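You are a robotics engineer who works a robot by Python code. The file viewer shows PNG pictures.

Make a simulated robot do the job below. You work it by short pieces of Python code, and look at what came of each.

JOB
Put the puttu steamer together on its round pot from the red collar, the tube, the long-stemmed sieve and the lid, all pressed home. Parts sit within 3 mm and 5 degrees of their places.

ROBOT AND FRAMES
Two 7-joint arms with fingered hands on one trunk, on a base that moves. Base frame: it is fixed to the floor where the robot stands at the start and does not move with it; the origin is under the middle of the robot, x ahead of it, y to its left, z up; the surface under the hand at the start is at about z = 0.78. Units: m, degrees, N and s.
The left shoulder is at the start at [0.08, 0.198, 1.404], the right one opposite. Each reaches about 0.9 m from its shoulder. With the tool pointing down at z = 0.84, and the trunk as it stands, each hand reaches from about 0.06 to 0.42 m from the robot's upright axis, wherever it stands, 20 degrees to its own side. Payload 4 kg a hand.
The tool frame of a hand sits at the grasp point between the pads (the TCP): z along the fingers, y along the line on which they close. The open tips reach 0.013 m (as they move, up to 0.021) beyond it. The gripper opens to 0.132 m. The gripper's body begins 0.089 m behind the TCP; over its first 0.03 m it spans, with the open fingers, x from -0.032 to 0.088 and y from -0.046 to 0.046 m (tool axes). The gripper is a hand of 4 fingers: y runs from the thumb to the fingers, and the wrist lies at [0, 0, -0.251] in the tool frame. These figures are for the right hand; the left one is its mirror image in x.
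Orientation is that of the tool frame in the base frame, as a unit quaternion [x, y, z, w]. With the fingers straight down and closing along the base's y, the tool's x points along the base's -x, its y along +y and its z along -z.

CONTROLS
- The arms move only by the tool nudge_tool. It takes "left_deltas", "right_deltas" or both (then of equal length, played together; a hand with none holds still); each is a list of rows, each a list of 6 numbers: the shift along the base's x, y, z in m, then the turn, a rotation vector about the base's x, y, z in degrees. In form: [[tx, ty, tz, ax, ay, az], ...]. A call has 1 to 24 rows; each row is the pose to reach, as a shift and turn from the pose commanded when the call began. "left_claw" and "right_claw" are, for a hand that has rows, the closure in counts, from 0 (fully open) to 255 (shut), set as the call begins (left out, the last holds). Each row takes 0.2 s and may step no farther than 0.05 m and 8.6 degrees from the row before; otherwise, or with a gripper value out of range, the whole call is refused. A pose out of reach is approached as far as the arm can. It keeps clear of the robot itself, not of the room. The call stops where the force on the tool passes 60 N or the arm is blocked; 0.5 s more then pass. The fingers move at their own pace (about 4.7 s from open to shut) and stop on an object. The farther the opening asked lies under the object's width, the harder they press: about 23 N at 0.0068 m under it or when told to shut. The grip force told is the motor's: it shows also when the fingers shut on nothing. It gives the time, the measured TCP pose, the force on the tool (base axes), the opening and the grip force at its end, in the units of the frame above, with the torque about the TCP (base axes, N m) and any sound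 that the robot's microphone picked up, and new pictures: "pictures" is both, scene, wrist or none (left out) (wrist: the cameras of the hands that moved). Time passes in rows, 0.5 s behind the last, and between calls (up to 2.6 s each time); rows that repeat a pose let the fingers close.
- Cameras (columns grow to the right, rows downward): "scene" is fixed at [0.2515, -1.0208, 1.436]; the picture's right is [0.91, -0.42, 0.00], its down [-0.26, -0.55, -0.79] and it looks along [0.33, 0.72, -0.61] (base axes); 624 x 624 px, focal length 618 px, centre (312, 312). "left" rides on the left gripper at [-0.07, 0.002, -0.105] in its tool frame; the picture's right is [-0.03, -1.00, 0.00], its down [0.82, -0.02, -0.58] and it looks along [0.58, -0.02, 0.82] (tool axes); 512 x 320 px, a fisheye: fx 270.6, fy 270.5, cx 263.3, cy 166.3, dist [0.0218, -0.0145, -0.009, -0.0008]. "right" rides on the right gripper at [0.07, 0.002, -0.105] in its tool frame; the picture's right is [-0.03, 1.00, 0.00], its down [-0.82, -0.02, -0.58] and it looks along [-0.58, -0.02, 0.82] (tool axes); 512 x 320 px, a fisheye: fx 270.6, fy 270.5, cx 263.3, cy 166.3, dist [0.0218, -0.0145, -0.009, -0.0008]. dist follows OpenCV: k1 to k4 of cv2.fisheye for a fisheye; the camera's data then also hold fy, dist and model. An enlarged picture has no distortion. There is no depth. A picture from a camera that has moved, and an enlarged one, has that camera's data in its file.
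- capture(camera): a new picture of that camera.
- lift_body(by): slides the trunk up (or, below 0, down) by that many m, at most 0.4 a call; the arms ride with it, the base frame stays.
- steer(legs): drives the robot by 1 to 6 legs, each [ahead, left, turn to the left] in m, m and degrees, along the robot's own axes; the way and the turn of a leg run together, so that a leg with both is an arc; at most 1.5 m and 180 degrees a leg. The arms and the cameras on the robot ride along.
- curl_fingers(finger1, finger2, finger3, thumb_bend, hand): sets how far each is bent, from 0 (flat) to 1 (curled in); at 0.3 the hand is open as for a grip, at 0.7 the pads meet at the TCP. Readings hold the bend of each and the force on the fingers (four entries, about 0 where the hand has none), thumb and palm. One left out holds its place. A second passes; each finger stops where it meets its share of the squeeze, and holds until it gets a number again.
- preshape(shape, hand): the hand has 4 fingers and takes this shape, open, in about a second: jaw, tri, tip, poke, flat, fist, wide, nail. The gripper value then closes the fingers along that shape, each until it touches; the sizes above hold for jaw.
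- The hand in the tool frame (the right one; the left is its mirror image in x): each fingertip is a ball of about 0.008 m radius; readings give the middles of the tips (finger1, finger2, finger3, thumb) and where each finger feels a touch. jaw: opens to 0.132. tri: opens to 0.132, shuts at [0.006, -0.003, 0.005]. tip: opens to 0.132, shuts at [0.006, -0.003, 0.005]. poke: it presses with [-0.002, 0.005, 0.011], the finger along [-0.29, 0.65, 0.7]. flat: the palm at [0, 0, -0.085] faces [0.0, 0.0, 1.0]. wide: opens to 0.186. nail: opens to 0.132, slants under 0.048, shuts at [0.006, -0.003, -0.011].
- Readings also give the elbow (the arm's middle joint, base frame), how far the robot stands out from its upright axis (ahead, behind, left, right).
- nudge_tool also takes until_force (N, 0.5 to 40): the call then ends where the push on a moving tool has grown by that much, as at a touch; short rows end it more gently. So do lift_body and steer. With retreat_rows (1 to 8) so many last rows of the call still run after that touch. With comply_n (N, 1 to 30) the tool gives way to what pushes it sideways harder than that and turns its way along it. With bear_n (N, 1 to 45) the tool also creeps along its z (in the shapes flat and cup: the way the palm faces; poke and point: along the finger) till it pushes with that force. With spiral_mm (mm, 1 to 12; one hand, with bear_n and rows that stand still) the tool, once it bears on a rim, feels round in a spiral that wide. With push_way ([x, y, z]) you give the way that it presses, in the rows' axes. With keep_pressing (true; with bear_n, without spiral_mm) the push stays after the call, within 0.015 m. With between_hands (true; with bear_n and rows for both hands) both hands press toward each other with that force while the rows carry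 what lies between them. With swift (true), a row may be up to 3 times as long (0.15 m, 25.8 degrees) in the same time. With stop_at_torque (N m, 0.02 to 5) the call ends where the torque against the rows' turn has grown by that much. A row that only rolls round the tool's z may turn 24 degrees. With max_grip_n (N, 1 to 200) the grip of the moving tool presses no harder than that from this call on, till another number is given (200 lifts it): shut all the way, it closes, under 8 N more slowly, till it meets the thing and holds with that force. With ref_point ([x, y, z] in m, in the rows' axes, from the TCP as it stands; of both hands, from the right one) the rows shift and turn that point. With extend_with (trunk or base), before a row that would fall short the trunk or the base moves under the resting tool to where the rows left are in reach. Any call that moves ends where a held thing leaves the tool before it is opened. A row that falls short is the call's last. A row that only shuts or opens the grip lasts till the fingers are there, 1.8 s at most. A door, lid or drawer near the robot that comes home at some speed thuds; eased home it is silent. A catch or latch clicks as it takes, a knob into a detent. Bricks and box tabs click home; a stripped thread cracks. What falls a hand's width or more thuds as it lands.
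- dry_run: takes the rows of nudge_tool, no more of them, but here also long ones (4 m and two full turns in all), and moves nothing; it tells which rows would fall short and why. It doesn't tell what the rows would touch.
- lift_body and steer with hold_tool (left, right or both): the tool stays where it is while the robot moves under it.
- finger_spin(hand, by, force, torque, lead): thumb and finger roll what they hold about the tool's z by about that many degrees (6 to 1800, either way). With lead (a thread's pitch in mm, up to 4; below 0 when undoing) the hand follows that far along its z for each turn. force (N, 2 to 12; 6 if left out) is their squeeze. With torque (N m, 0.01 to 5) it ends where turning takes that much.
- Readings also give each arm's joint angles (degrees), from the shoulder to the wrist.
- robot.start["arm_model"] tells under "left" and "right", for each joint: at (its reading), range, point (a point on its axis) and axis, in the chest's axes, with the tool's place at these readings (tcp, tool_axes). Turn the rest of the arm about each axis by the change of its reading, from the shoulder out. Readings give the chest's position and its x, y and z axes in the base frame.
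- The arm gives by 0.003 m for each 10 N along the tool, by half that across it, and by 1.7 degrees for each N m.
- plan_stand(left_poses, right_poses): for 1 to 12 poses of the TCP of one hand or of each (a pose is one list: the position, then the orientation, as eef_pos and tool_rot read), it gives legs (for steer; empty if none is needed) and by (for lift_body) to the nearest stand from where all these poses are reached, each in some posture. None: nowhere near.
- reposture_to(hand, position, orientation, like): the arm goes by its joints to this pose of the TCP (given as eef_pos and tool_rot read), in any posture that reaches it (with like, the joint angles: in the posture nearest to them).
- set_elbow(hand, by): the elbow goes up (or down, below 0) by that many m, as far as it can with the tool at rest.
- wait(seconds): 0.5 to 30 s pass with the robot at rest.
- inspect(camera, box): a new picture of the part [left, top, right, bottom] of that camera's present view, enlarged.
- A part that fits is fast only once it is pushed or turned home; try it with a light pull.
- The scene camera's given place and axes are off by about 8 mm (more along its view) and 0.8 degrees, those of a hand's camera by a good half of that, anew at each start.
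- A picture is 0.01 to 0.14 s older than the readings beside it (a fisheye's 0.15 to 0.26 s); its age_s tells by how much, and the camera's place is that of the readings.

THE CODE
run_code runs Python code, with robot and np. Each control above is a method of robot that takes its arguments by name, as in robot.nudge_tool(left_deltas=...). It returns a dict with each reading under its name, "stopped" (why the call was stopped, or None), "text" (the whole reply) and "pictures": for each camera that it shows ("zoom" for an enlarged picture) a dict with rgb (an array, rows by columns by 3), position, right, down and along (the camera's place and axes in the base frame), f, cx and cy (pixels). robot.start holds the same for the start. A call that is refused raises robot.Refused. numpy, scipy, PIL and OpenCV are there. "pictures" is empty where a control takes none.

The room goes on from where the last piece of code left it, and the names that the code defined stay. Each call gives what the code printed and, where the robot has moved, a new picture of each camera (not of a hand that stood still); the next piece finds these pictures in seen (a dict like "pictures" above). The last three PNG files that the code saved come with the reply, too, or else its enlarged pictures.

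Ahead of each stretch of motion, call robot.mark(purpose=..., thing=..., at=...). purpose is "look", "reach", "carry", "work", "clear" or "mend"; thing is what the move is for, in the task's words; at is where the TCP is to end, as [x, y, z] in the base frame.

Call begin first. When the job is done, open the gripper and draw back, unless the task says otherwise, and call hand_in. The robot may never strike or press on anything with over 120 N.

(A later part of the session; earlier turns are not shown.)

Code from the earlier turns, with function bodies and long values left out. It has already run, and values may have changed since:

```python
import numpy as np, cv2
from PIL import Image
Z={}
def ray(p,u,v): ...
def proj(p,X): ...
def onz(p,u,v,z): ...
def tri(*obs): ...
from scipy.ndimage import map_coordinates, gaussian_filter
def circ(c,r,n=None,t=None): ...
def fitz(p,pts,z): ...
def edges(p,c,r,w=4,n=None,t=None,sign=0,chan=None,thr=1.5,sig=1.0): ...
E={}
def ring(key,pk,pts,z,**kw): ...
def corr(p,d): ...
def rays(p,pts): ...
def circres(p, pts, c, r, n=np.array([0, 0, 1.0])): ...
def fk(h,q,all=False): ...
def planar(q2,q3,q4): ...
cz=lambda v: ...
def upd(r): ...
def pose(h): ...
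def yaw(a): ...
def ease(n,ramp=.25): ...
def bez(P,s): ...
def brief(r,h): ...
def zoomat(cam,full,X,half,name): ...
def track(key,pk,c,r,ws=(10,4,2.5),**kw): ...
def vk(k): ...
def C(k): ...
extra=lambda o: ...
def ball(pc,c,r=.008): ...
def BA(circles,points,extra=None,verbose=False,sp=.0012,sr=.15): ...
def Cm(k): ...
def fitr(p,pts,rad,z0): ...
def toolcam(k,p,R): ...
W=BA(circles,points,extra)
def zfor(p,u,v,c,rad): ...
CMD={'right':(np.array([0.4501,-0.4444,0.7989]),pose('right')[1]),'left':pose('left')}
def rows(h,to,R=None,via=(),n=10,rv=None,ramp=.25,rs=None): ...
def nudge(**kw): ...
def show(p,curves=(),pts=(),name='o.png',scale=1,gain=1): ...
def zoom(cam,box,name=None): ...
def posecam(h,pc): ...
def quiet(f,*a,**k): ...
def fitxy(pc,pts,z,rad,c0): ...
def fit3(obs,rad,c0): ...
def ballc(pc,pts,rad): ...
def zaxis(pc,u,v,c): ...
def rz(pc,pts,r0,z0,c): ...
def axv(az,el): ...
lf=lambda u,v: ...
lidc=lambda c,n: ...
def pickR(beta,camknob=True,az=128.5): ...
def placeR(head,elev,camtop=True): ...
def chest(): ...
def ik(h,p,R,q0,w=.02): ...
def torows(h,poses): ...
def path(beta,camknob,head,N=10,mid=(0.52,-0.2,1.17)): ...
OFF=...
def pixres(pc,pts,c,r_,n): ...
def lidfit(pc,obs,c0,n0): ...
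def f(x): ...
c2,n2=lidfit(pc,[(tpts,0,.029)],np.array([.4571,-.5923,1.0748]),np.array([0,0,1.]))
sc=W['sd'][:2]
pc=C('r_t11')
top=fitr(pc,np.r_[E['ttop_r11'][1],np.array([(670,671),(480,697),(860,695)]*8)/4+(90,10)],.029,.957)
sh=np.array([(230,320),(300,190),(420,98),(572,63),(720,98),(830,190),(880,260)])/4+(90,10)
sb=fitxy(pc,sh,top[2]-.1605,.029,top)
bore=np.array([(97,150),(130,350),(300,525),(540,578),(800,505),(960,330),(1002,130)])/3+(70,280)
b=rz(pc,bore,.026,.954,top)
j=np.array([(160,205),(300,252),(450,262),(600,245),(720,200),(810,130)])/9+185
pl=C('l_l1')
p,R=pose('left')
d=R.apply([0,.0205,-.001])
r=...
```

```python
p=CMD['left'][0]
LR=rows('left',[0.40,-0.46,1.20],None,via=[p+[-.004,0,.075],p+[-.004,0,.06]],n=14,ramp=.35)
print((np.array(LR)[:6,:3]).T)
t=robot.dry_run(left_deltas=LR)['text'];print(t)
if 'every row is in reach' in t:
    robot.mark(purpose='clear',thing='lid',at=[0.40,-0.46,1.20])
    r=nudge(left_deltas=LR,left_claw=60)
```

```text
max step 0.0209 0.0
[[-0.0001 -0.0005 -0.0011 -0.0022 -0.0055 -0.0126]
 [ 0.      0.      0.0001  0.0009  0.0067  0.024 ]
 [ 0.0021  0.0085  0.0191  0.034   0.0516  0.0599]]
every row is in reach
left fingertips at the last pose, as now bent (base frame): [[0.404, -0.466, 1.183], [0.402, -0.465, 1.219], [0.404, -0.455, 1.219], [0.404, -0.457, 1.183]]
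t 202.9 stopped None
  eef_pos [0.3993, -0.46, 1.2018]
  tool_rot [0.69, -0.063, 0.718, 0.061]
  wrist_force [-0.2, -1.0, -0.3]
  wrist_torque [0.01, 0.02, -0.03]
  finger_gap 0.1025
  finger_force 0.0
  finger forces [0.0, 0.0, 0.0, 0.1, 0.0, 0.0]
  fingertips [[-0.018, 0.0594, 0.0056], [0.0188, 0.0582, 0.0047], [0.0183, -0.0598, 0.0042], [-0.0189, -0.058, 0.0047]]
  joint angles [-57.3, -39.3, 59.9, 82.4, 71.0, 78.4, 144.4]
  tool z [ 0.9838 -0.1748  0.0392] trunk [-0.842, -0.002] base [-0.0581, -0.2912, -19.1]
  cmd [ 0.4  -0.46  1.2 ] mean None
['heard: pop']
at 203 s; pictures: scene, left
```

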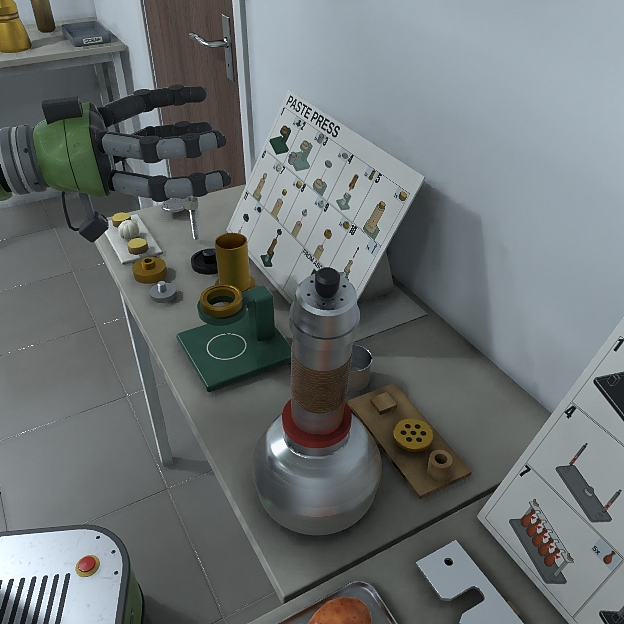

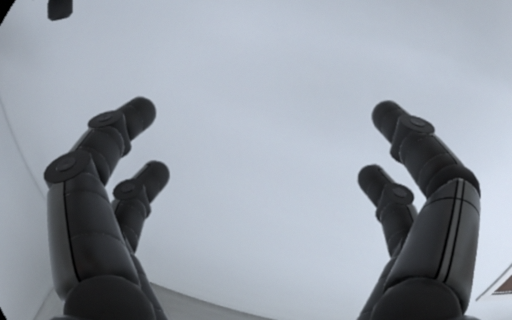

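```python
zoom('scene',[266,235,370,339],'s_l8');zoom('scene',[266,355,370,459],'s_b8');zoom('scene',[170,240,470,540],'s_end')
ax=np.array([.4573,-.5922])
for k in ('s_l5','s_l7','s_l8'):
    g=gaussian_filter(Z[k]['rgb'].astype(float).mean(2),1)[:,215:225].mean(1);dv=abs(np.gradient(g))[470:505];print(k,'skirt edge row',470+dv.argmax())
show(C('s_l8'),lidc(np.r_[ax,1.0748-.012],np.array([0,0,1.]))[:5],(),'a.png',1.3)
cs,_=track('collar_end','s_b8',np.r_[ax,.914],.0391,ws=(6,3),chan=[1,0,0],thr=.6,t=np.radians(np.arange(130,360,2.)))
a=robot.capture(camera='scene');print(a['text']);e=a['pictures']['scene']['rgb']
Image.fromarray(Z['s_end']['rgb']).save('b.png')
Image.fromarray(np.concatenate([cv2.resize(im[170:540,80:560],None,fx=1.7,fy=1.7,interpolation=cv2.INTER_CUBIC) for im in (Z['s_3']['rgb'],e)],0)).save('c.png')
```

```text
s_l5 skirt edge row 474
s_l7 skirt edge row 483
s_l8 skirt edge row 499
collar_end [ 0.4572 -0.5927  0.914 ] dia 0.078 res 5e-05 99
taken
at 203 s; pictures: a.png, b.png, c.png
```

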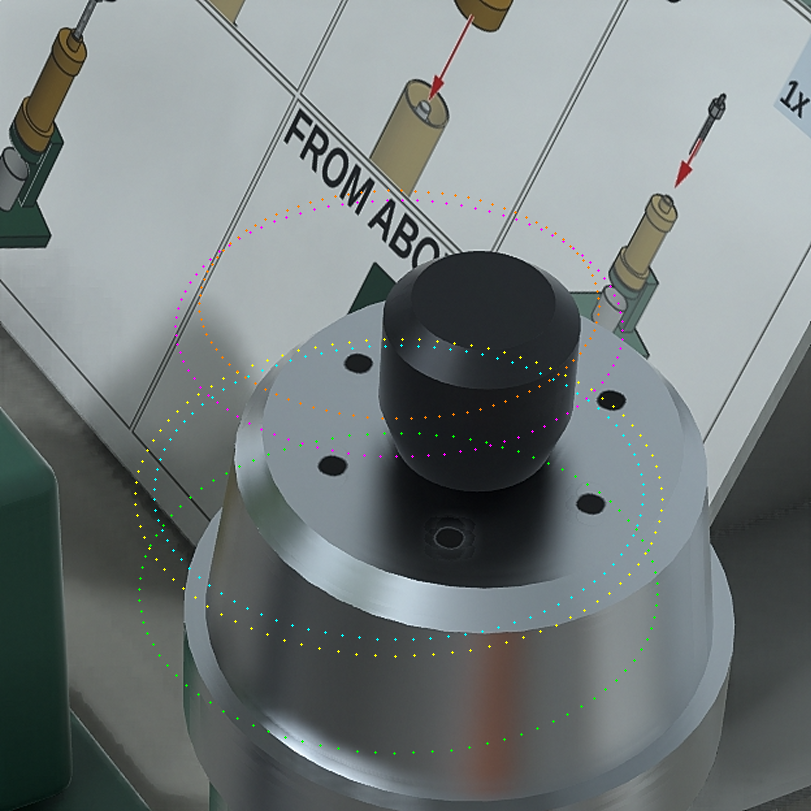

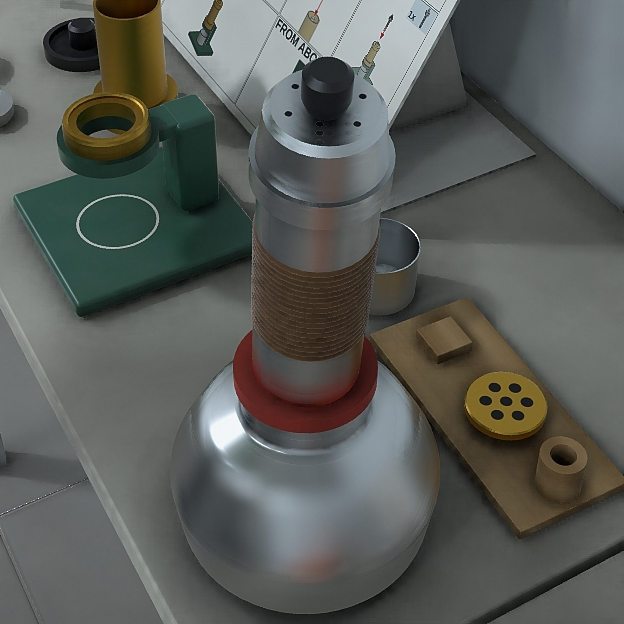

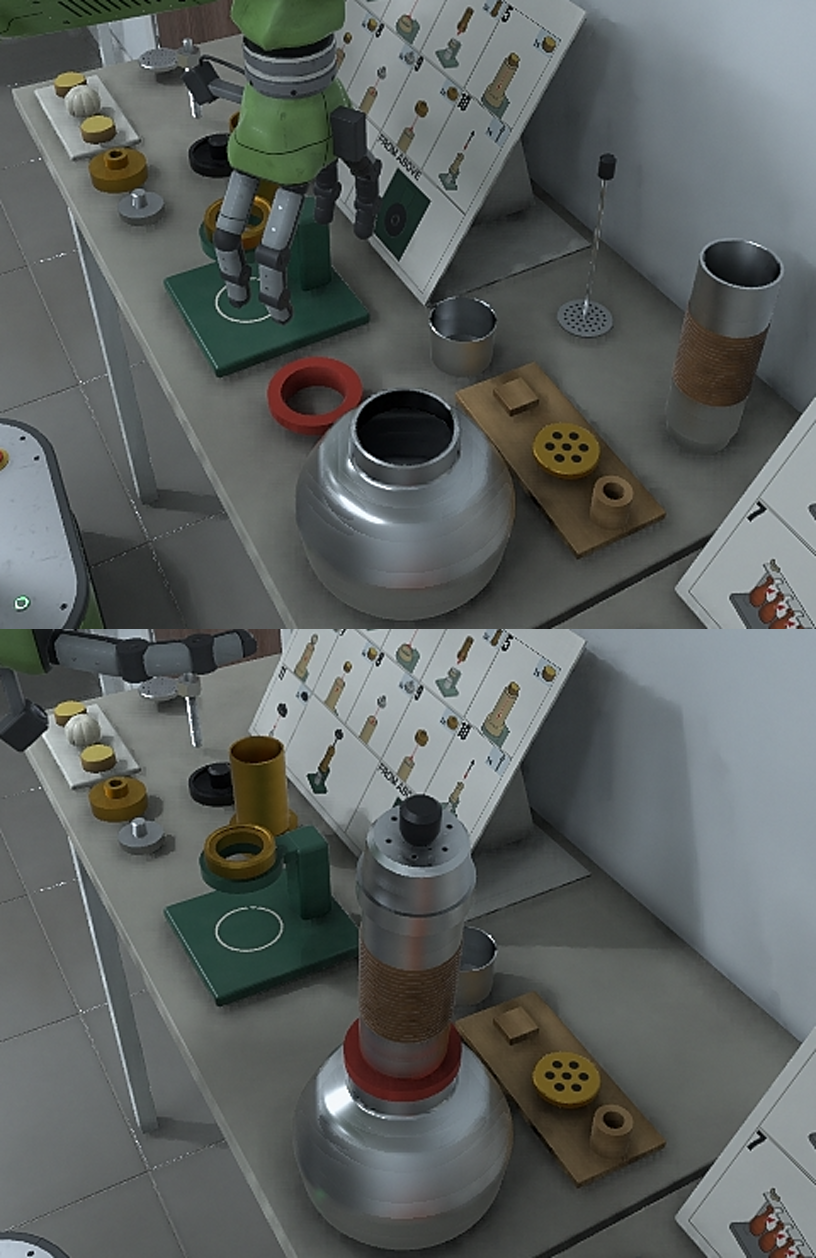

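```python
zoom('scene',[266,255,376,365],'s_m1');zoom('scene',[266,355,370,459],'s_m2')
show(C('s_m1'),[],(),'a.png',1.5,gain=1.3);show(C('s_m2'),[circ([.4572,-.5925,.914],.039)],(),'b.png',1.5,gain=1.5)
zoom('left',[0,0,130,60],'l_m1');show(C('l_m1'),[],(),'c.png',1.5)
```

```text
at 203 s; pictures: a.png, b.png, c.png
```

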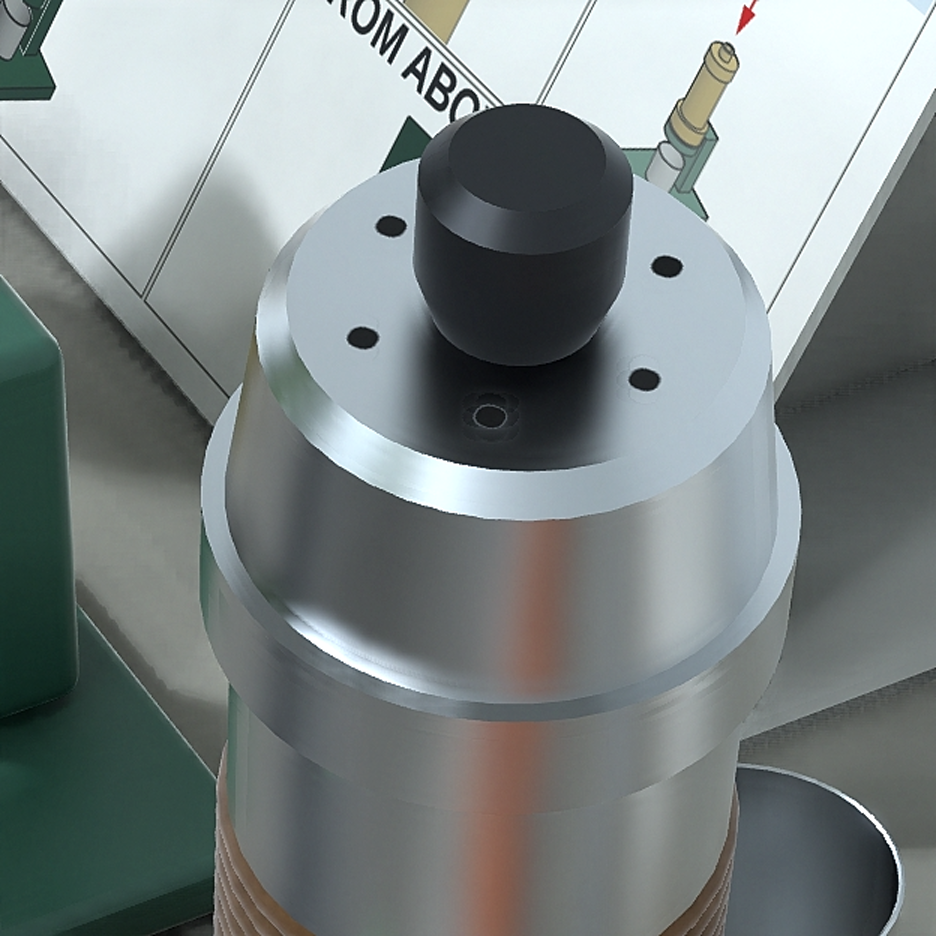

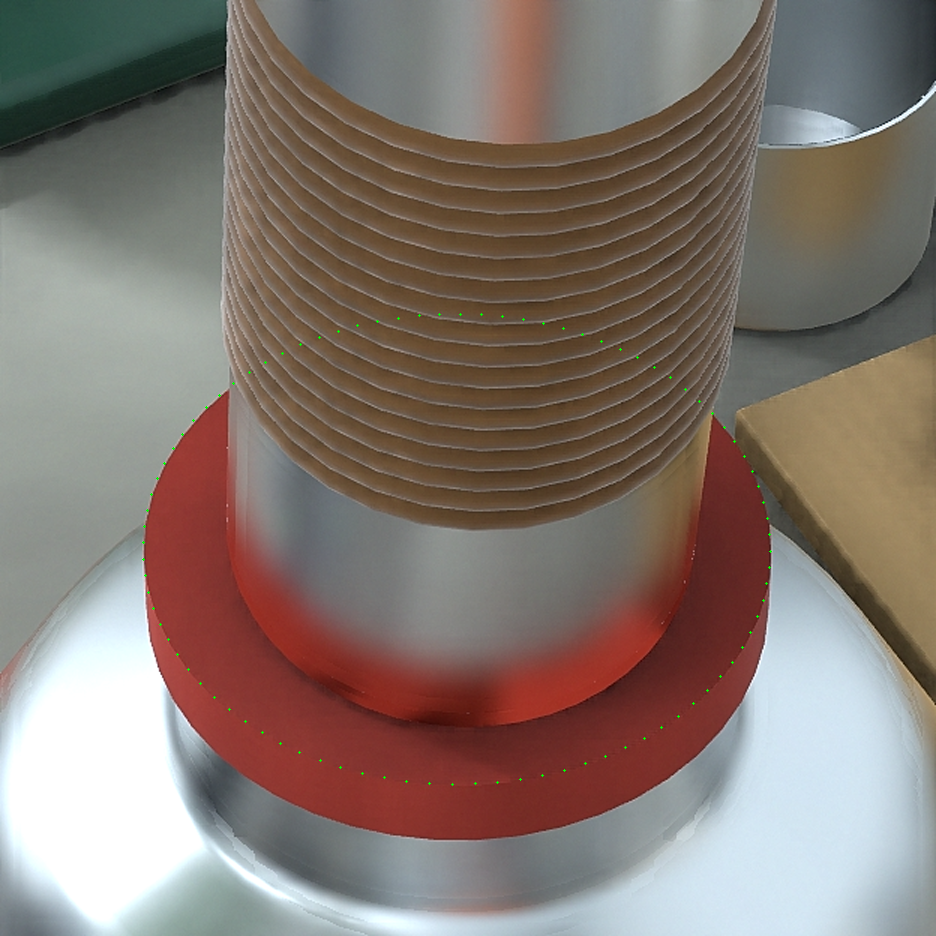

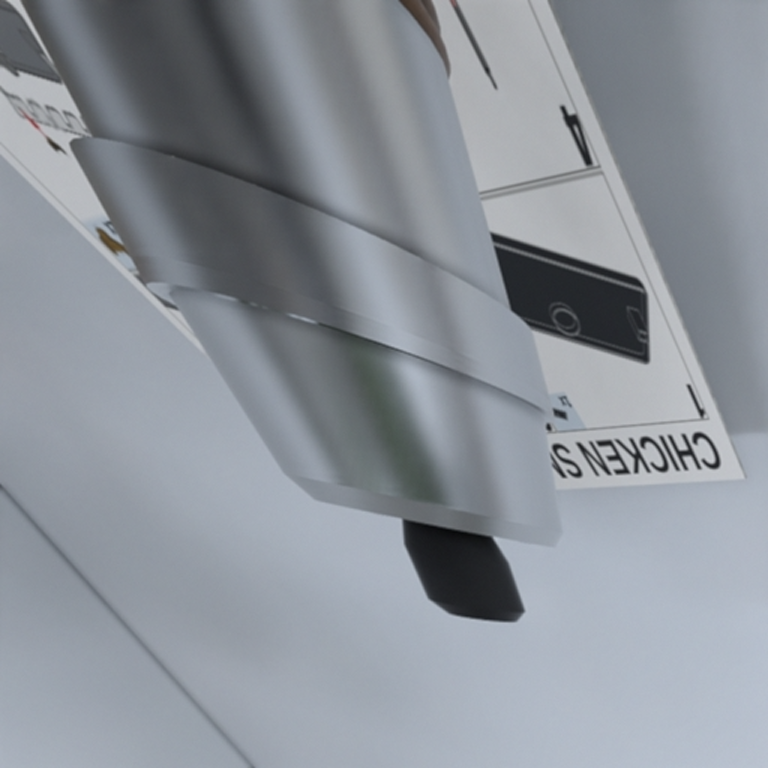

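```python
kt,e=tri((C('s_m1'),527/1.5,157/1.5),(C('l_m1'),485/1.5,617/1.5));n=kt-np.array([.4572,-.5935,.918]);print(kt,e,np.linalg.norm(n));n/=np.linalg.norm(n);print('lean',np.degrees(np.arccos(n[2])),n)
kp=kt-.0085*n;R=CMD['left'][1];tg=kp+[-.0008,0,.002]-R.apply(OFF);print(tg)
p=CMD['left'][0]
LR=rows('left',tg,None,via=[[tg[0],tg[1]+.02,1.21],[tg[0],tg[1],1.21]],n=13,ramp=.3);print((np.array(LR)[:,:3]+p).T)
t=robot.dry_run(left_deltas=LR)['text'];print(t)
if 'every row is in reach' in t and max(e)<.003:
    robot.mark(purpose='mend',thing='tube',at=[0.452,-0.58,1.139])
    r=nudge(left_deltas=LR,left_claw=160)
    zoom('left',[160,0,370,190],'l_m2');
```

```text
[ 0.4498 -0.6291  1.1308] [0.0006, 0.0006] 0.2158841355912935
lean 9.696441617096237 [-0.0343 -0.1649  0.9857]
[ 0.4437 -0.6268  1.1422]
max step 0.0236 0.0
[[ 0.4009  0.4034  0.4077  0.4136  0.42    0.4263  0.4323  0.4379  0.4422  0.4435  0.4436  0.4437  0.4437]
 [-0.4629 -0.4716 -0.4861 -0.5064 -0.5291 -0.5519 -0.5748 -0.5974 -0.6169 -0.6249 -0.6266 -0.6268 -0.6268]
 [ 1.2002  1.2008  1.2018  1.203   1.2042  1.2048  1.2042  1.2006  1.1887  1.1694  1.1543  1.1452  1.1422]]
every row is in reach
left fingertips at the last pose, as now bent (base frame): [[0.438, -0.686, 1.125], [0.437, -0.685, 1.161], [0.457, -0.57, 1.162], [0.458, -0.571, 1.125]]
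t 206.0 stopped None
  eef_pos [0.4418, -0.6276, 1.1426]
  tool_rot [0.69, -0.063, 0.719, 0.061]
  wrist_force [0.0, 0.6, 0.2]
  wrist_torque [-0.02, 0.03, 0.03]
  finger_gap 0.0488
  finger_force 0.1
  finger forces [0.1, 0.0, 0.1, 0.0, 0.1, 0.0]
  fingertips [[-0.0181, 0.0311, 0.0046], [0.018, 0.0315, 0.0052], [0.0183, -0.0321, 0.0045], [-0.0188, -0.0324, 0.0047]]
  joint angles [-57.0, 5.2, 40.0, 44.1, 65.1, 77.9, 159.6]
  tool z [ 0.9838 -0.1746  0.0406] trunk [-0.842, -0.002] base [-0.0581, -0.2912, -19.1]
  cmd [ 0.4437 -0.6268  1.1422] mean None
[]
at 206 s; pictures: scene, left, 320_zoom.png
```

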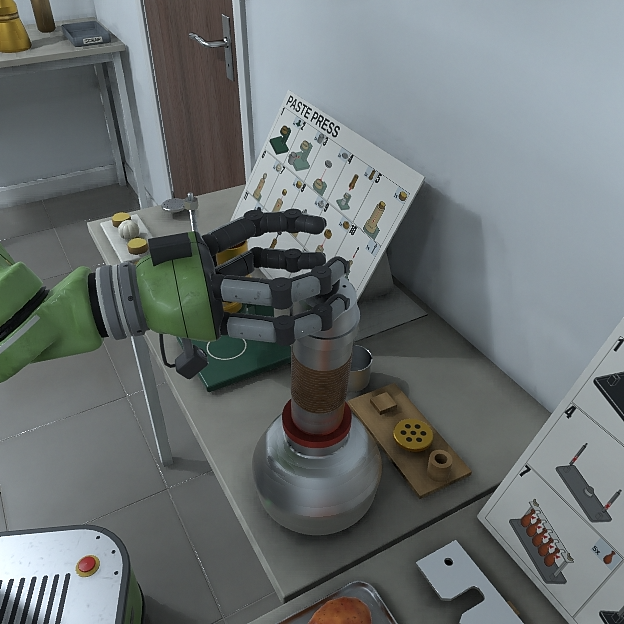

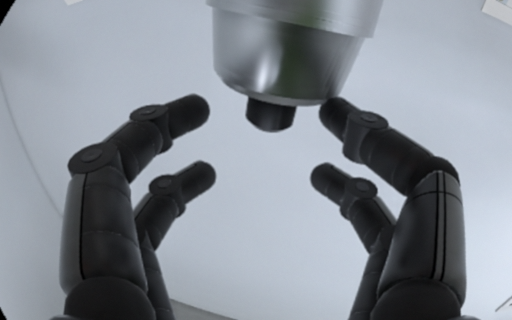

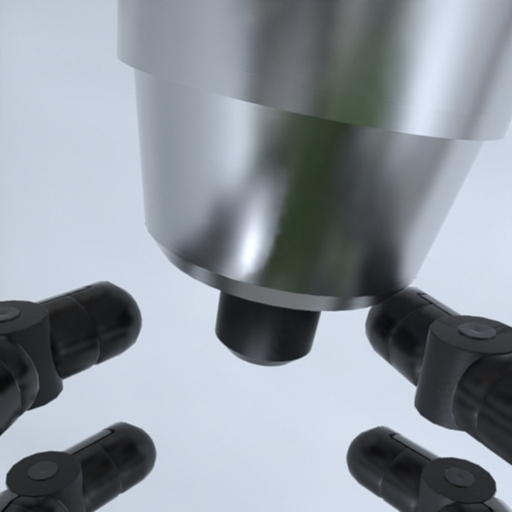

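```python
d=np.array([.0105,.047,-.002])
r=nudge(left_deltas=[[*(d*s_),0,0,0] for s_ in ease(14,.2)],until_force=4);print(r.get('left_touch'))
zoom('scene',[266,235,370,339],'s_m3');zoom('scene',[266,355,370,459],'s_m4');
```

```text
t 209.4 stopped None
  eef_pos [0.4525, -0.5787, 1.14]
  tool_rot [0.69, -0.063, 0.718, 0.061]
  wrist_force [1.0, 0.4, 1.0]
  wrist_torque [0.02, 0.02, -0.04]
  finger_gap 0.0488
  finger_force 0.0
  finger forces [0.0, 0.1, 0.1, 0.0, 0.1, 0.1]
  fingertips [[-0.0184, 0.0324, 0.0066], [0.018, 0.0315, 0.0052], [0.0183, -0.0321, 0.0045], [-0.0188, -0.0324, 0.0047]]
  joint angles [-53.9, -6.0, 44.7, 53.1, 67.7, 74.0, 158.3]
  tool z [ 0.9838 -0.1748  0.0392] trunk [-0.842, -0.002] base [-0.0581, -0.2912, -19.1]
  cmd [ 0.4542 -0.5798  1.1402] mean None
[]
None
at 210 s; pictures: scene, left, 323_zoom.png, 324_zoom.png
```

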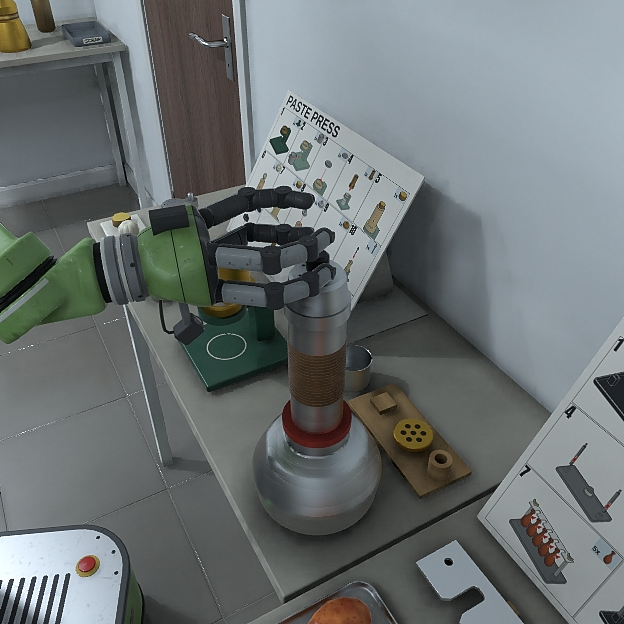

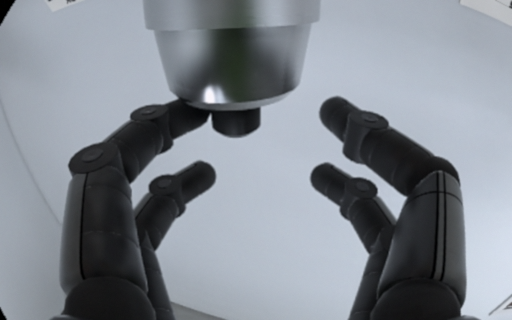

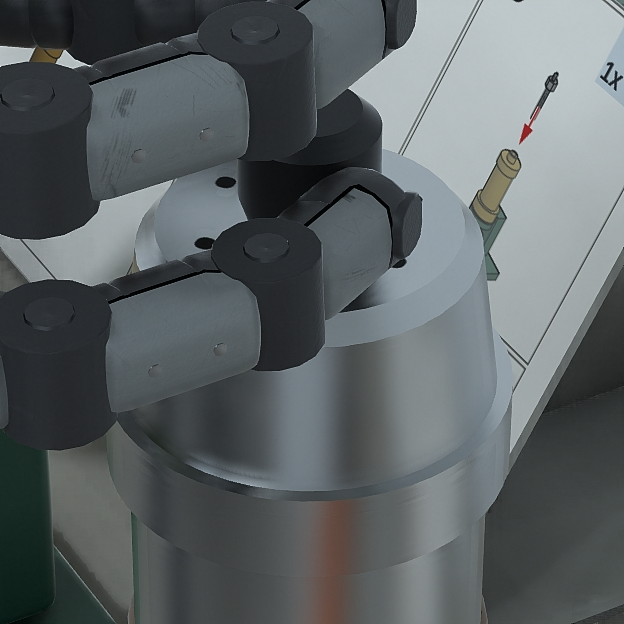

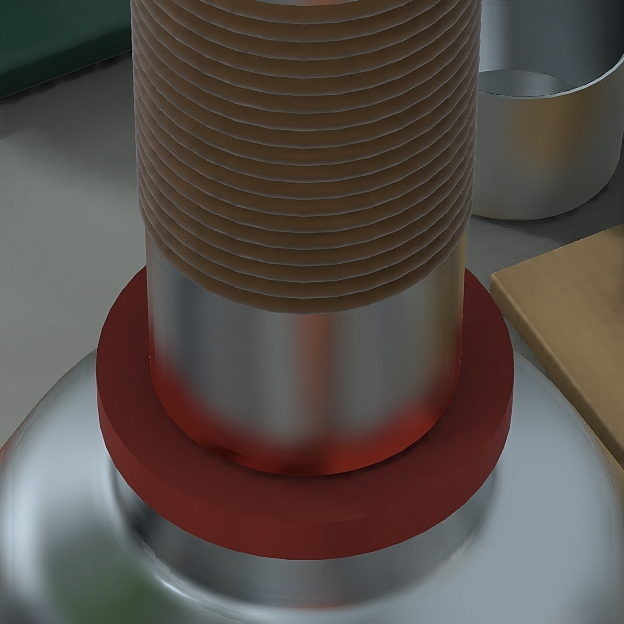

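```python
p=CMD['left'][0]
robot.mark(purpose='mend',thing='tube',at=[0.451,-0.5928,1.153])
r=nudge(left_deltas=rows('left',[0.4515,-0.593,1.1615],None,via=[p+[-.002,-.011,.004]],n=5,ramp=.4))
r=nudge(left_deltas=[[0]*6],left_claw=255)
```

```text
max step 0.0088 0.0
t 211.1 stopped None
  eef_pos [0.4515, -0.5935, 1.1619]
  tool_rot [0.69, -0.063, 0.718, 0.061]
  wrist_force [-0.2, 0.5, -0.5]
  wrist_torque [0.0, 0.02, 0.02]
  finger_gap 0.0488
  finger_force 0.0
  finger forces [0.0, 0.1, 0.0, 0.0, 0.0, 0.0]
  fingertips [[-0.0184, 0.0324, 0.0066], [0.018, 0.0315, 0.0052], [0.0183, -0.0321, 0.0045], [-0.0188, -0.0324, 0.0047]]
  joint angles [-54.8, -4.2, 46.0, 52.8, 68.8, 75.0, 154.7]
  tool z [ 0.9838 -0.1748  0.0392] trunk [-0.842, -0.002] base [-0.0581, -0.2912, -19.1]
  cmd [ 0.4515 -0.593   1.1615] mean None
[]
t 213.4 stopped None
  eef_pos [0.4516, -0.5935, 1.1617]
  tool_rot [0.691, -0.064, 0.718, 0.062]
  wrist_force [0.0, 0.5, -0.9]
  wrist_torque [0.02, -0.02, -0.03]
  finger_gap 0.0001
  finger_force 3.2
  finger forces [0.0, 0.0, 0.1, 0.0, 0.1, 0.0]
  fingertips [[-0.0184, 0.0059, 0.0063], [0.0179, 0.0062, 0.0059], [0.018, -0.0066, 0.0052], [-0.0189, -0.0064, 0.0061]]
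  joint angles [-54.8, -4.2, 45.9, 52.8, 68.7, 75.0, 154.8]
  tool z [ 0.9834 -0.1774  0.0378] trunk [-0.842, -0.002] base [-0.0581, -0.2912, -19.1]
  cmd [ 0.4515 -0.593   1.1615] mean [-0.02, -0.05, 0.12]
[]
at 213 s; pictures: scene, left
```

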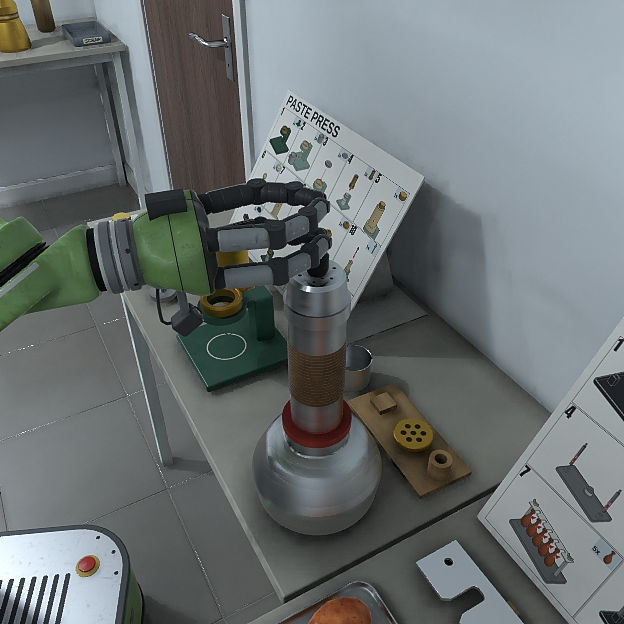

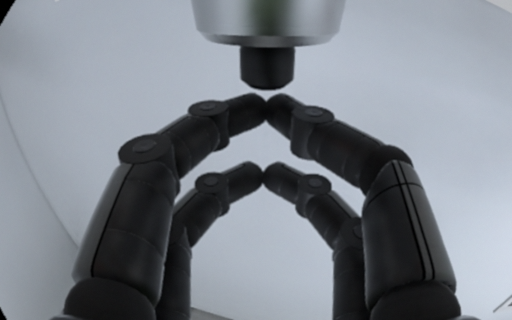

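```python
zoom('left',[180,0,350,170],'l_m5');print(posecam('left',Z['l_m5'])[0],posecam('left',Z['l_l6'])[0]);zoom('scene',[256,195,380,319],'s_m5');show(C('s_m5'),[],(),'a.png',1.3,gain=1.4);show(C('l_m5'),[],(),'b.png',1.6,gain=1.2)
```

```text
[ 0.4513 -0.5948  1.1623] [ 0.4497 -0.5921  1.1629]
at 213 s; pictures: a.png, b.png
```

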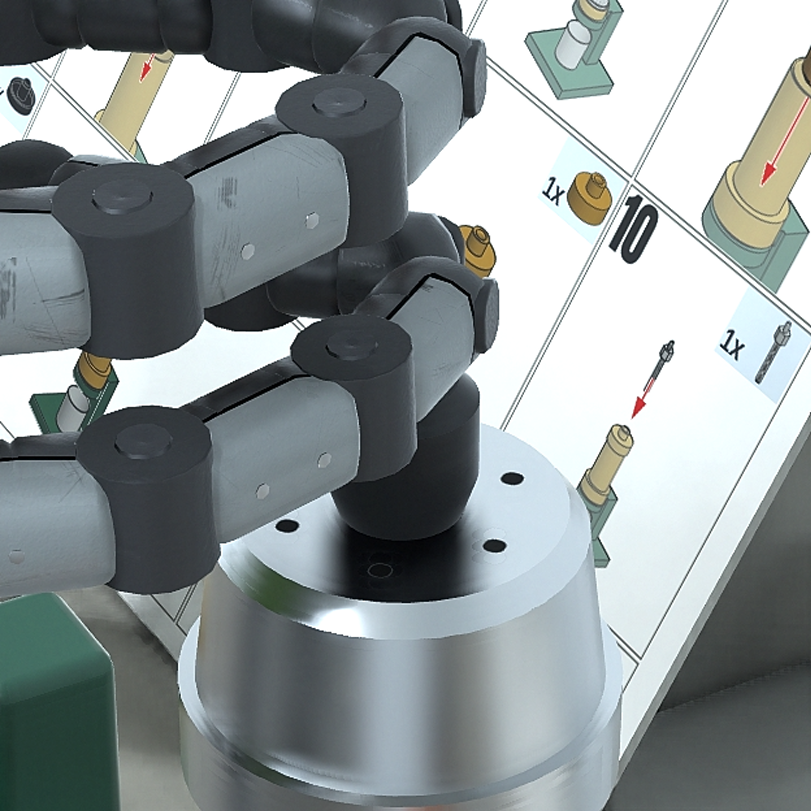

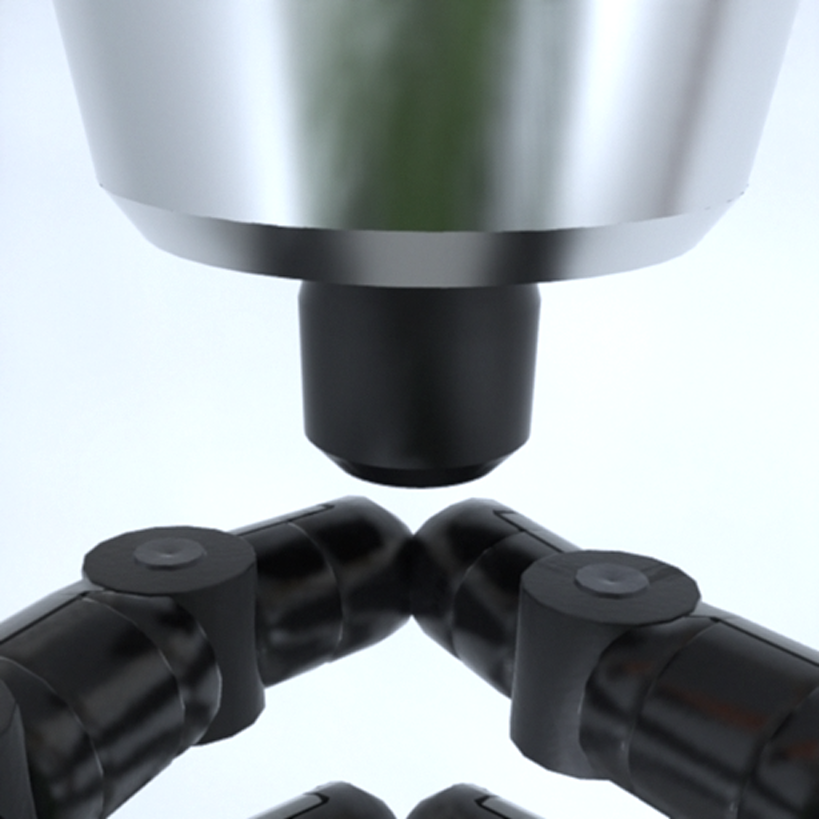

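```python
robot.mark(purpose='work',thing='tube',at=[0.451,-0.593,1.153])
zs=(.003,.006,.008,.010,.012,.014,.016,.018,.020,.021,.021,.021,.018,.015,.012,.009,.005,0,-.004)
r=nudge(left_deltas=[[max(0,z-.007)*.12-.0003,0.0003,-z,0,0,0] for z in zs]);print(r.get('left_touch'))
zoom('scene',[266,235,370,339],'s_m6');zoom('scene',[266,355,370,459],'s_m7')
def erow(k,c0,c1,r0,r1):
    g=gaussian_filter(Z[k]['rgb'].astype(float),(1,1,0))[:,c0:c1].mean(1);dv=np.linalg.norm(np.gradient(g,axis=0),axis=1)[r0:r1];return r0+dv.argmax()
for k in ('s_l5','s_l7','s_m3','s_m6'): print(k,'skirt edge row',erow(k,215,225,470,505))
for k in ('s_t15','s_t17','s_b4','s_m4','s_m7'): print(k,'rope edge row',erow(k,255,265,300,325))
```

```text
t 217.5 stopped None
  eef_pos [0.4494, -0.5942, 1.1665]
  tool_rot [0.691, -0.063, 0.718, 0.061]
  wrist_force [0.2, -0.3, -0.3]
  wrist_torque [-0.01, -0.01, 0.02]
  finger_gap 0.0001
  finger_force 22.5
  finger forces [0.0, 0.0, 0.0, 0.1, 0.1, 0.0]
  fingertips [[-0.0178, 0.0053, 0.0053], [0.0179, 0.0052, 0.0046], [0.0177, -0.0048, 0.0039], [-0.0177, -0.0036, 0.0037]]
  joint angles [-55.0, -5.2, 48.7, 50.9, 68.6, 75.2, 154.8]
  tool z [ 0.9839 -0.1746  0.0378] trunk [-0.842, -0.002] base [-0.0581, -0.2913, -19.1]
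  cmd [ 0.4512 -0.5927  1.1655] mean None
['heard: snap']
None
s_l5 skirt edge row 474
s_l7 skirt edge row 483
s_m3 skirt edge row 477
s_m6 skirt edge row 482
s_t15 rope edge row 304
s_t17 rope edge row 310
s_b4 rope edge row 312
s_m4 rope edge row 308
s_m7 rope edge row 312
at 218 s; pictures: scene, left, 332_zoom.png, 333_zoom.png
```

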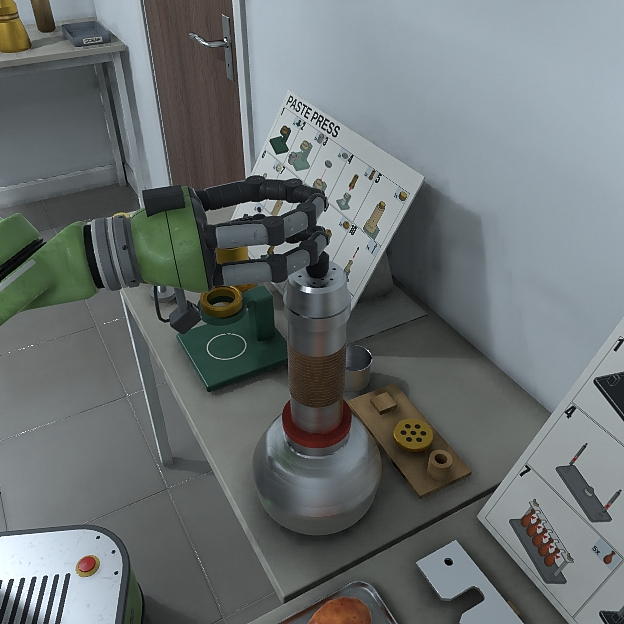

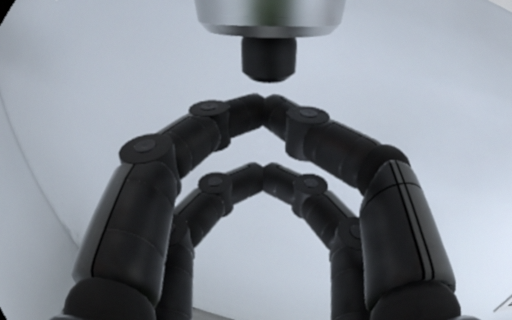

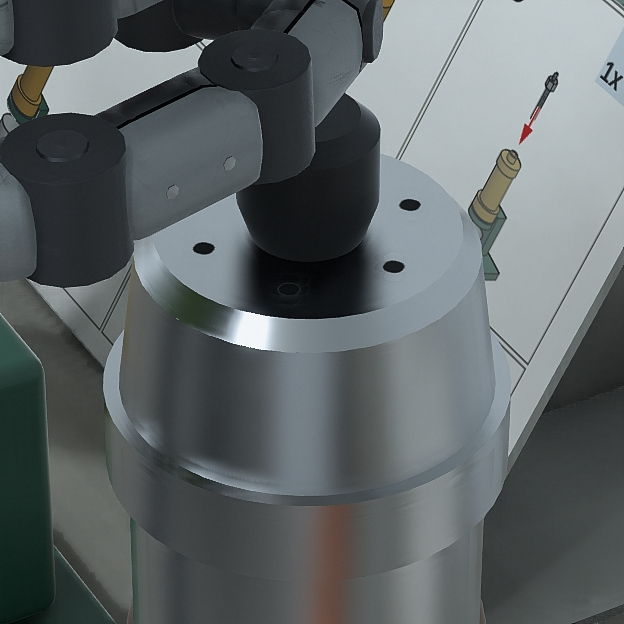

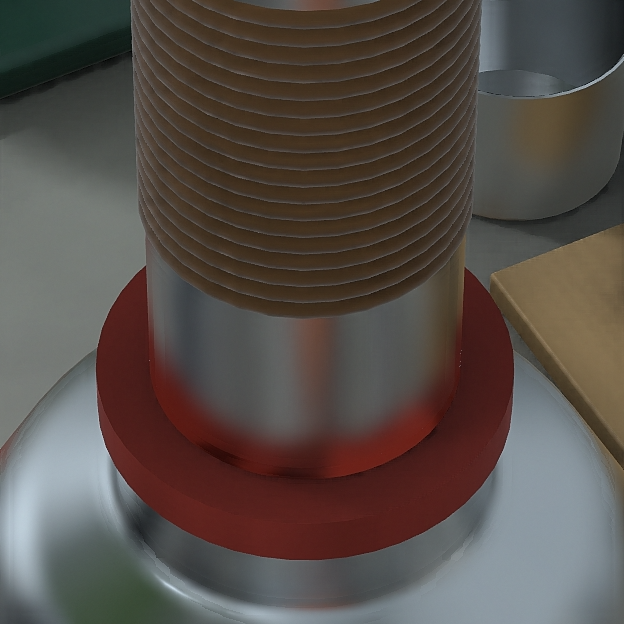

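```python
p=CMD['left'][0]
robot.mark(purpose='clear',thing='lid',at=[0.40,-0.46,1.20])
r=nudge(left_deltas=rows('left',[0.40,-0.46,1.20],None,via=[p+[0,0,.04]],n=12,ramp=.35),left_claw=60)
```

```text
max step 0.0201 0.0
t 220.4 stopped None
  eef_pos [0.3971, -0.4597, 1.2012]
  tool_rot [0.69, -0.062, 0.719, 0.061]
  wrist_force [-0.1, -0.6, -0.2]
  wrist_torque [0.0, -0.02, -0.01]
  finger_gap 0.1025
  finger_force 0.0
  finger forces [0.0, 0.0, 0.0, 0.1, 0.1, 0.0]
  fingertips [[-0.018, 0.0588, 0.0063], [0.0177, 0.0593, 0.0056], [0.018, -0.0598, 0.0057], [-0.0182, -0.0592, 0.0047]]
  joint angles [-57.4, -39.8, 60.9, 81.8, 71.0, 78.4, 144.5]
  tool z [ 0.984  -0.1732  0.0407] trunk [-0.842, -0.002] base [-0.0581, -0.2912, -19.1]
  cmd [ 0.4  -0.46  1.2 ] mean None
[]
at 220 s; pictures: scene, left
```

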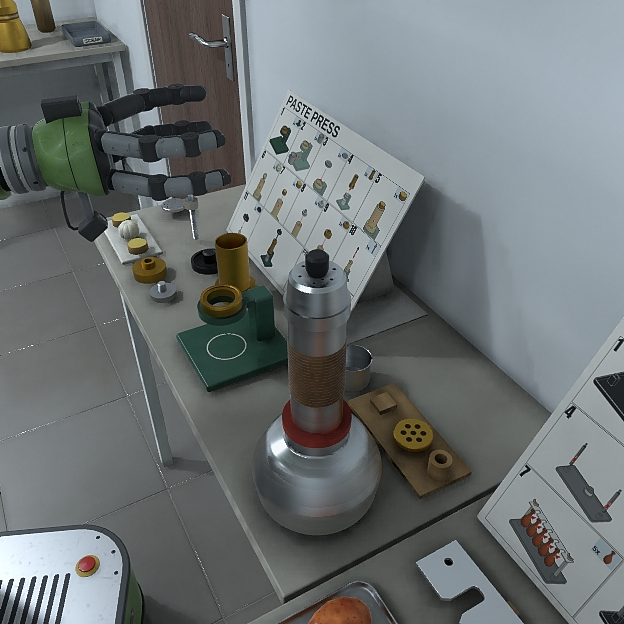

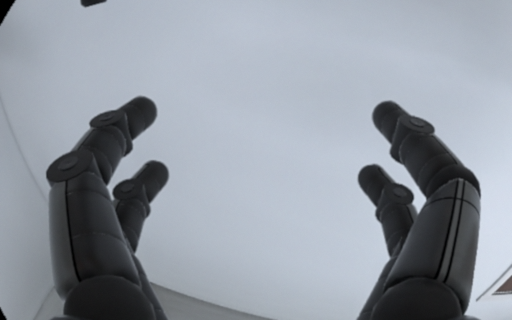

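```python
zoom('scene',[266,235,370,339],'s_e1');zoom('scene',[266,355,370,459],'s_e2');zoom('scene',[170,240,470,540],'s_end');zoom('scene',[90,150,290,350],'s_e3')
print('skirt row',erow('s_e1',215,225,470,505),'(pressed 482, loose 474) rope row',erow('s_e2',255,265,300,325),'(pressed 312, loose 308)')
cs,_=track('collar_end','s_e2',np.r_[ax,.914],.0391,ws=(6,3),chan=[1,0,0],thr=.6,t=np.radians(np.arange(130,360,2.)));print('neck at start',W['neck'][:3])
show(C('s_e1'),lidc(np.r_[cs[:2],1.0748-.012],np.array([0,0,1.])),(),'a.png',1.3)
Image.fromarray(Z['s_end']['rgb']).save('b.png')
Image.fromarray(np.concatenate([Z['s_left']['rgb'],Z['s_e3']['rgb']],1)).save('c.png')
```

```text
skirt row 494 (pressed 482, loose 474) rope row 312 (pressed 312, loose 308)
collar_end [ 0.4572 -0.5927  0.914 ] dia 0.0781 res 5e-05 97
neck at start [ 0.459  -0.5929  0.9039]
at 220 s; pictures: a.png, b.png, c.png
```

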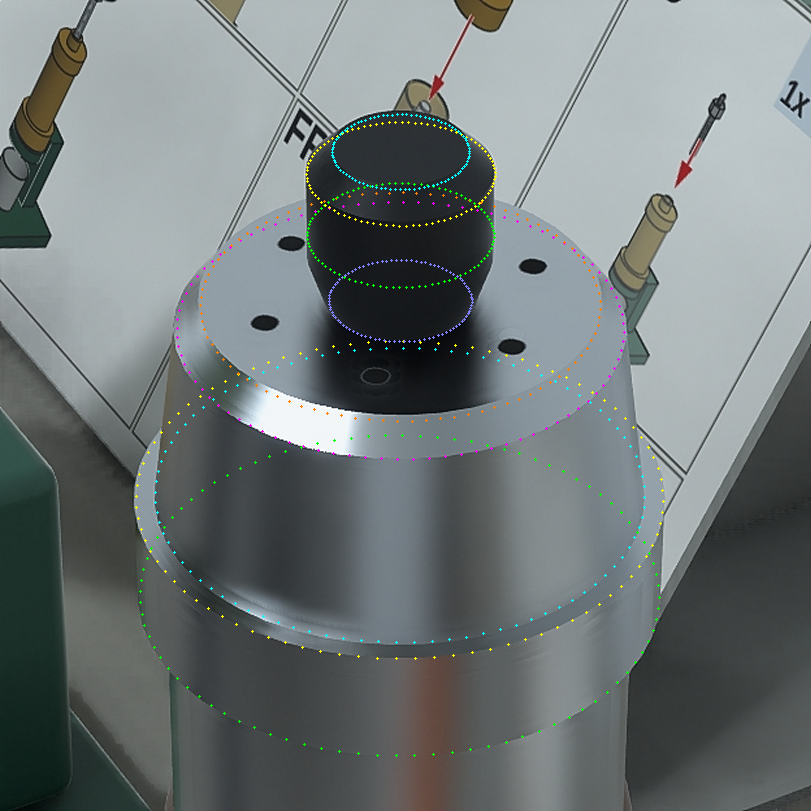

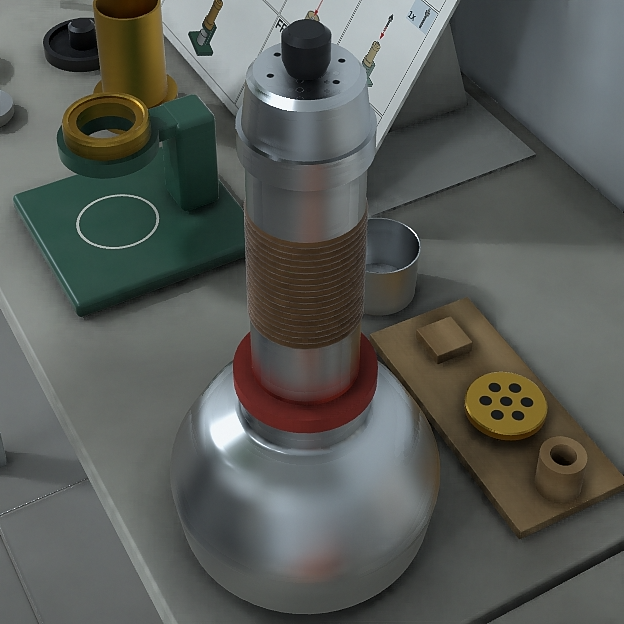

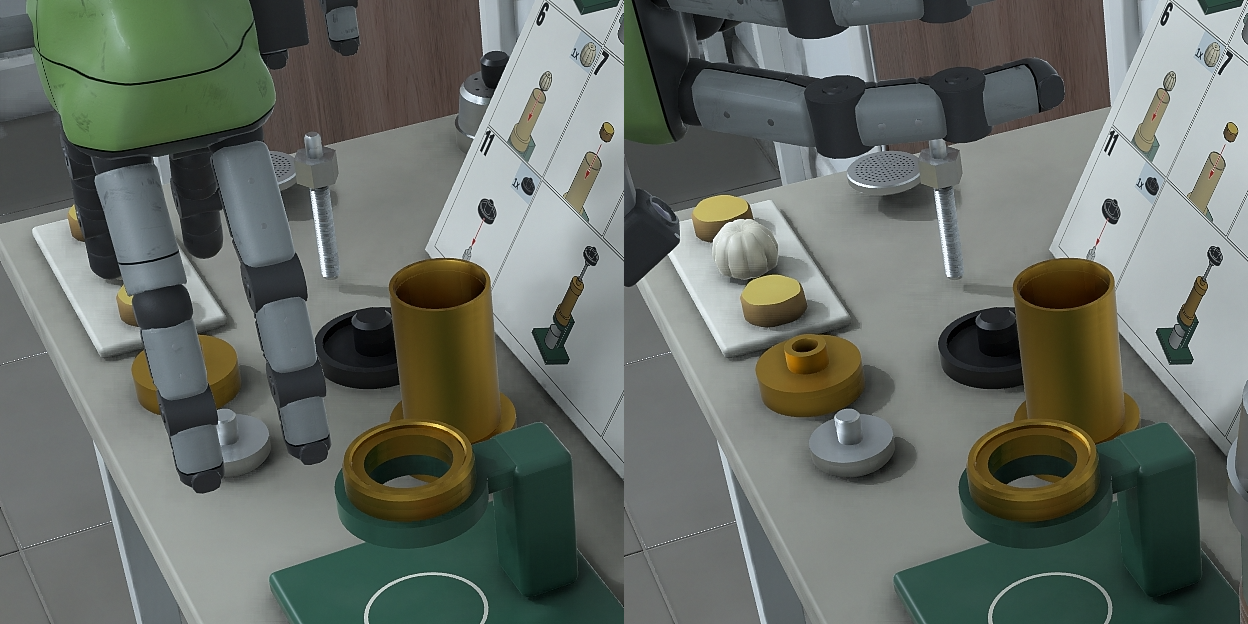

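Request:
hand_in()

```text
Handed in.
```

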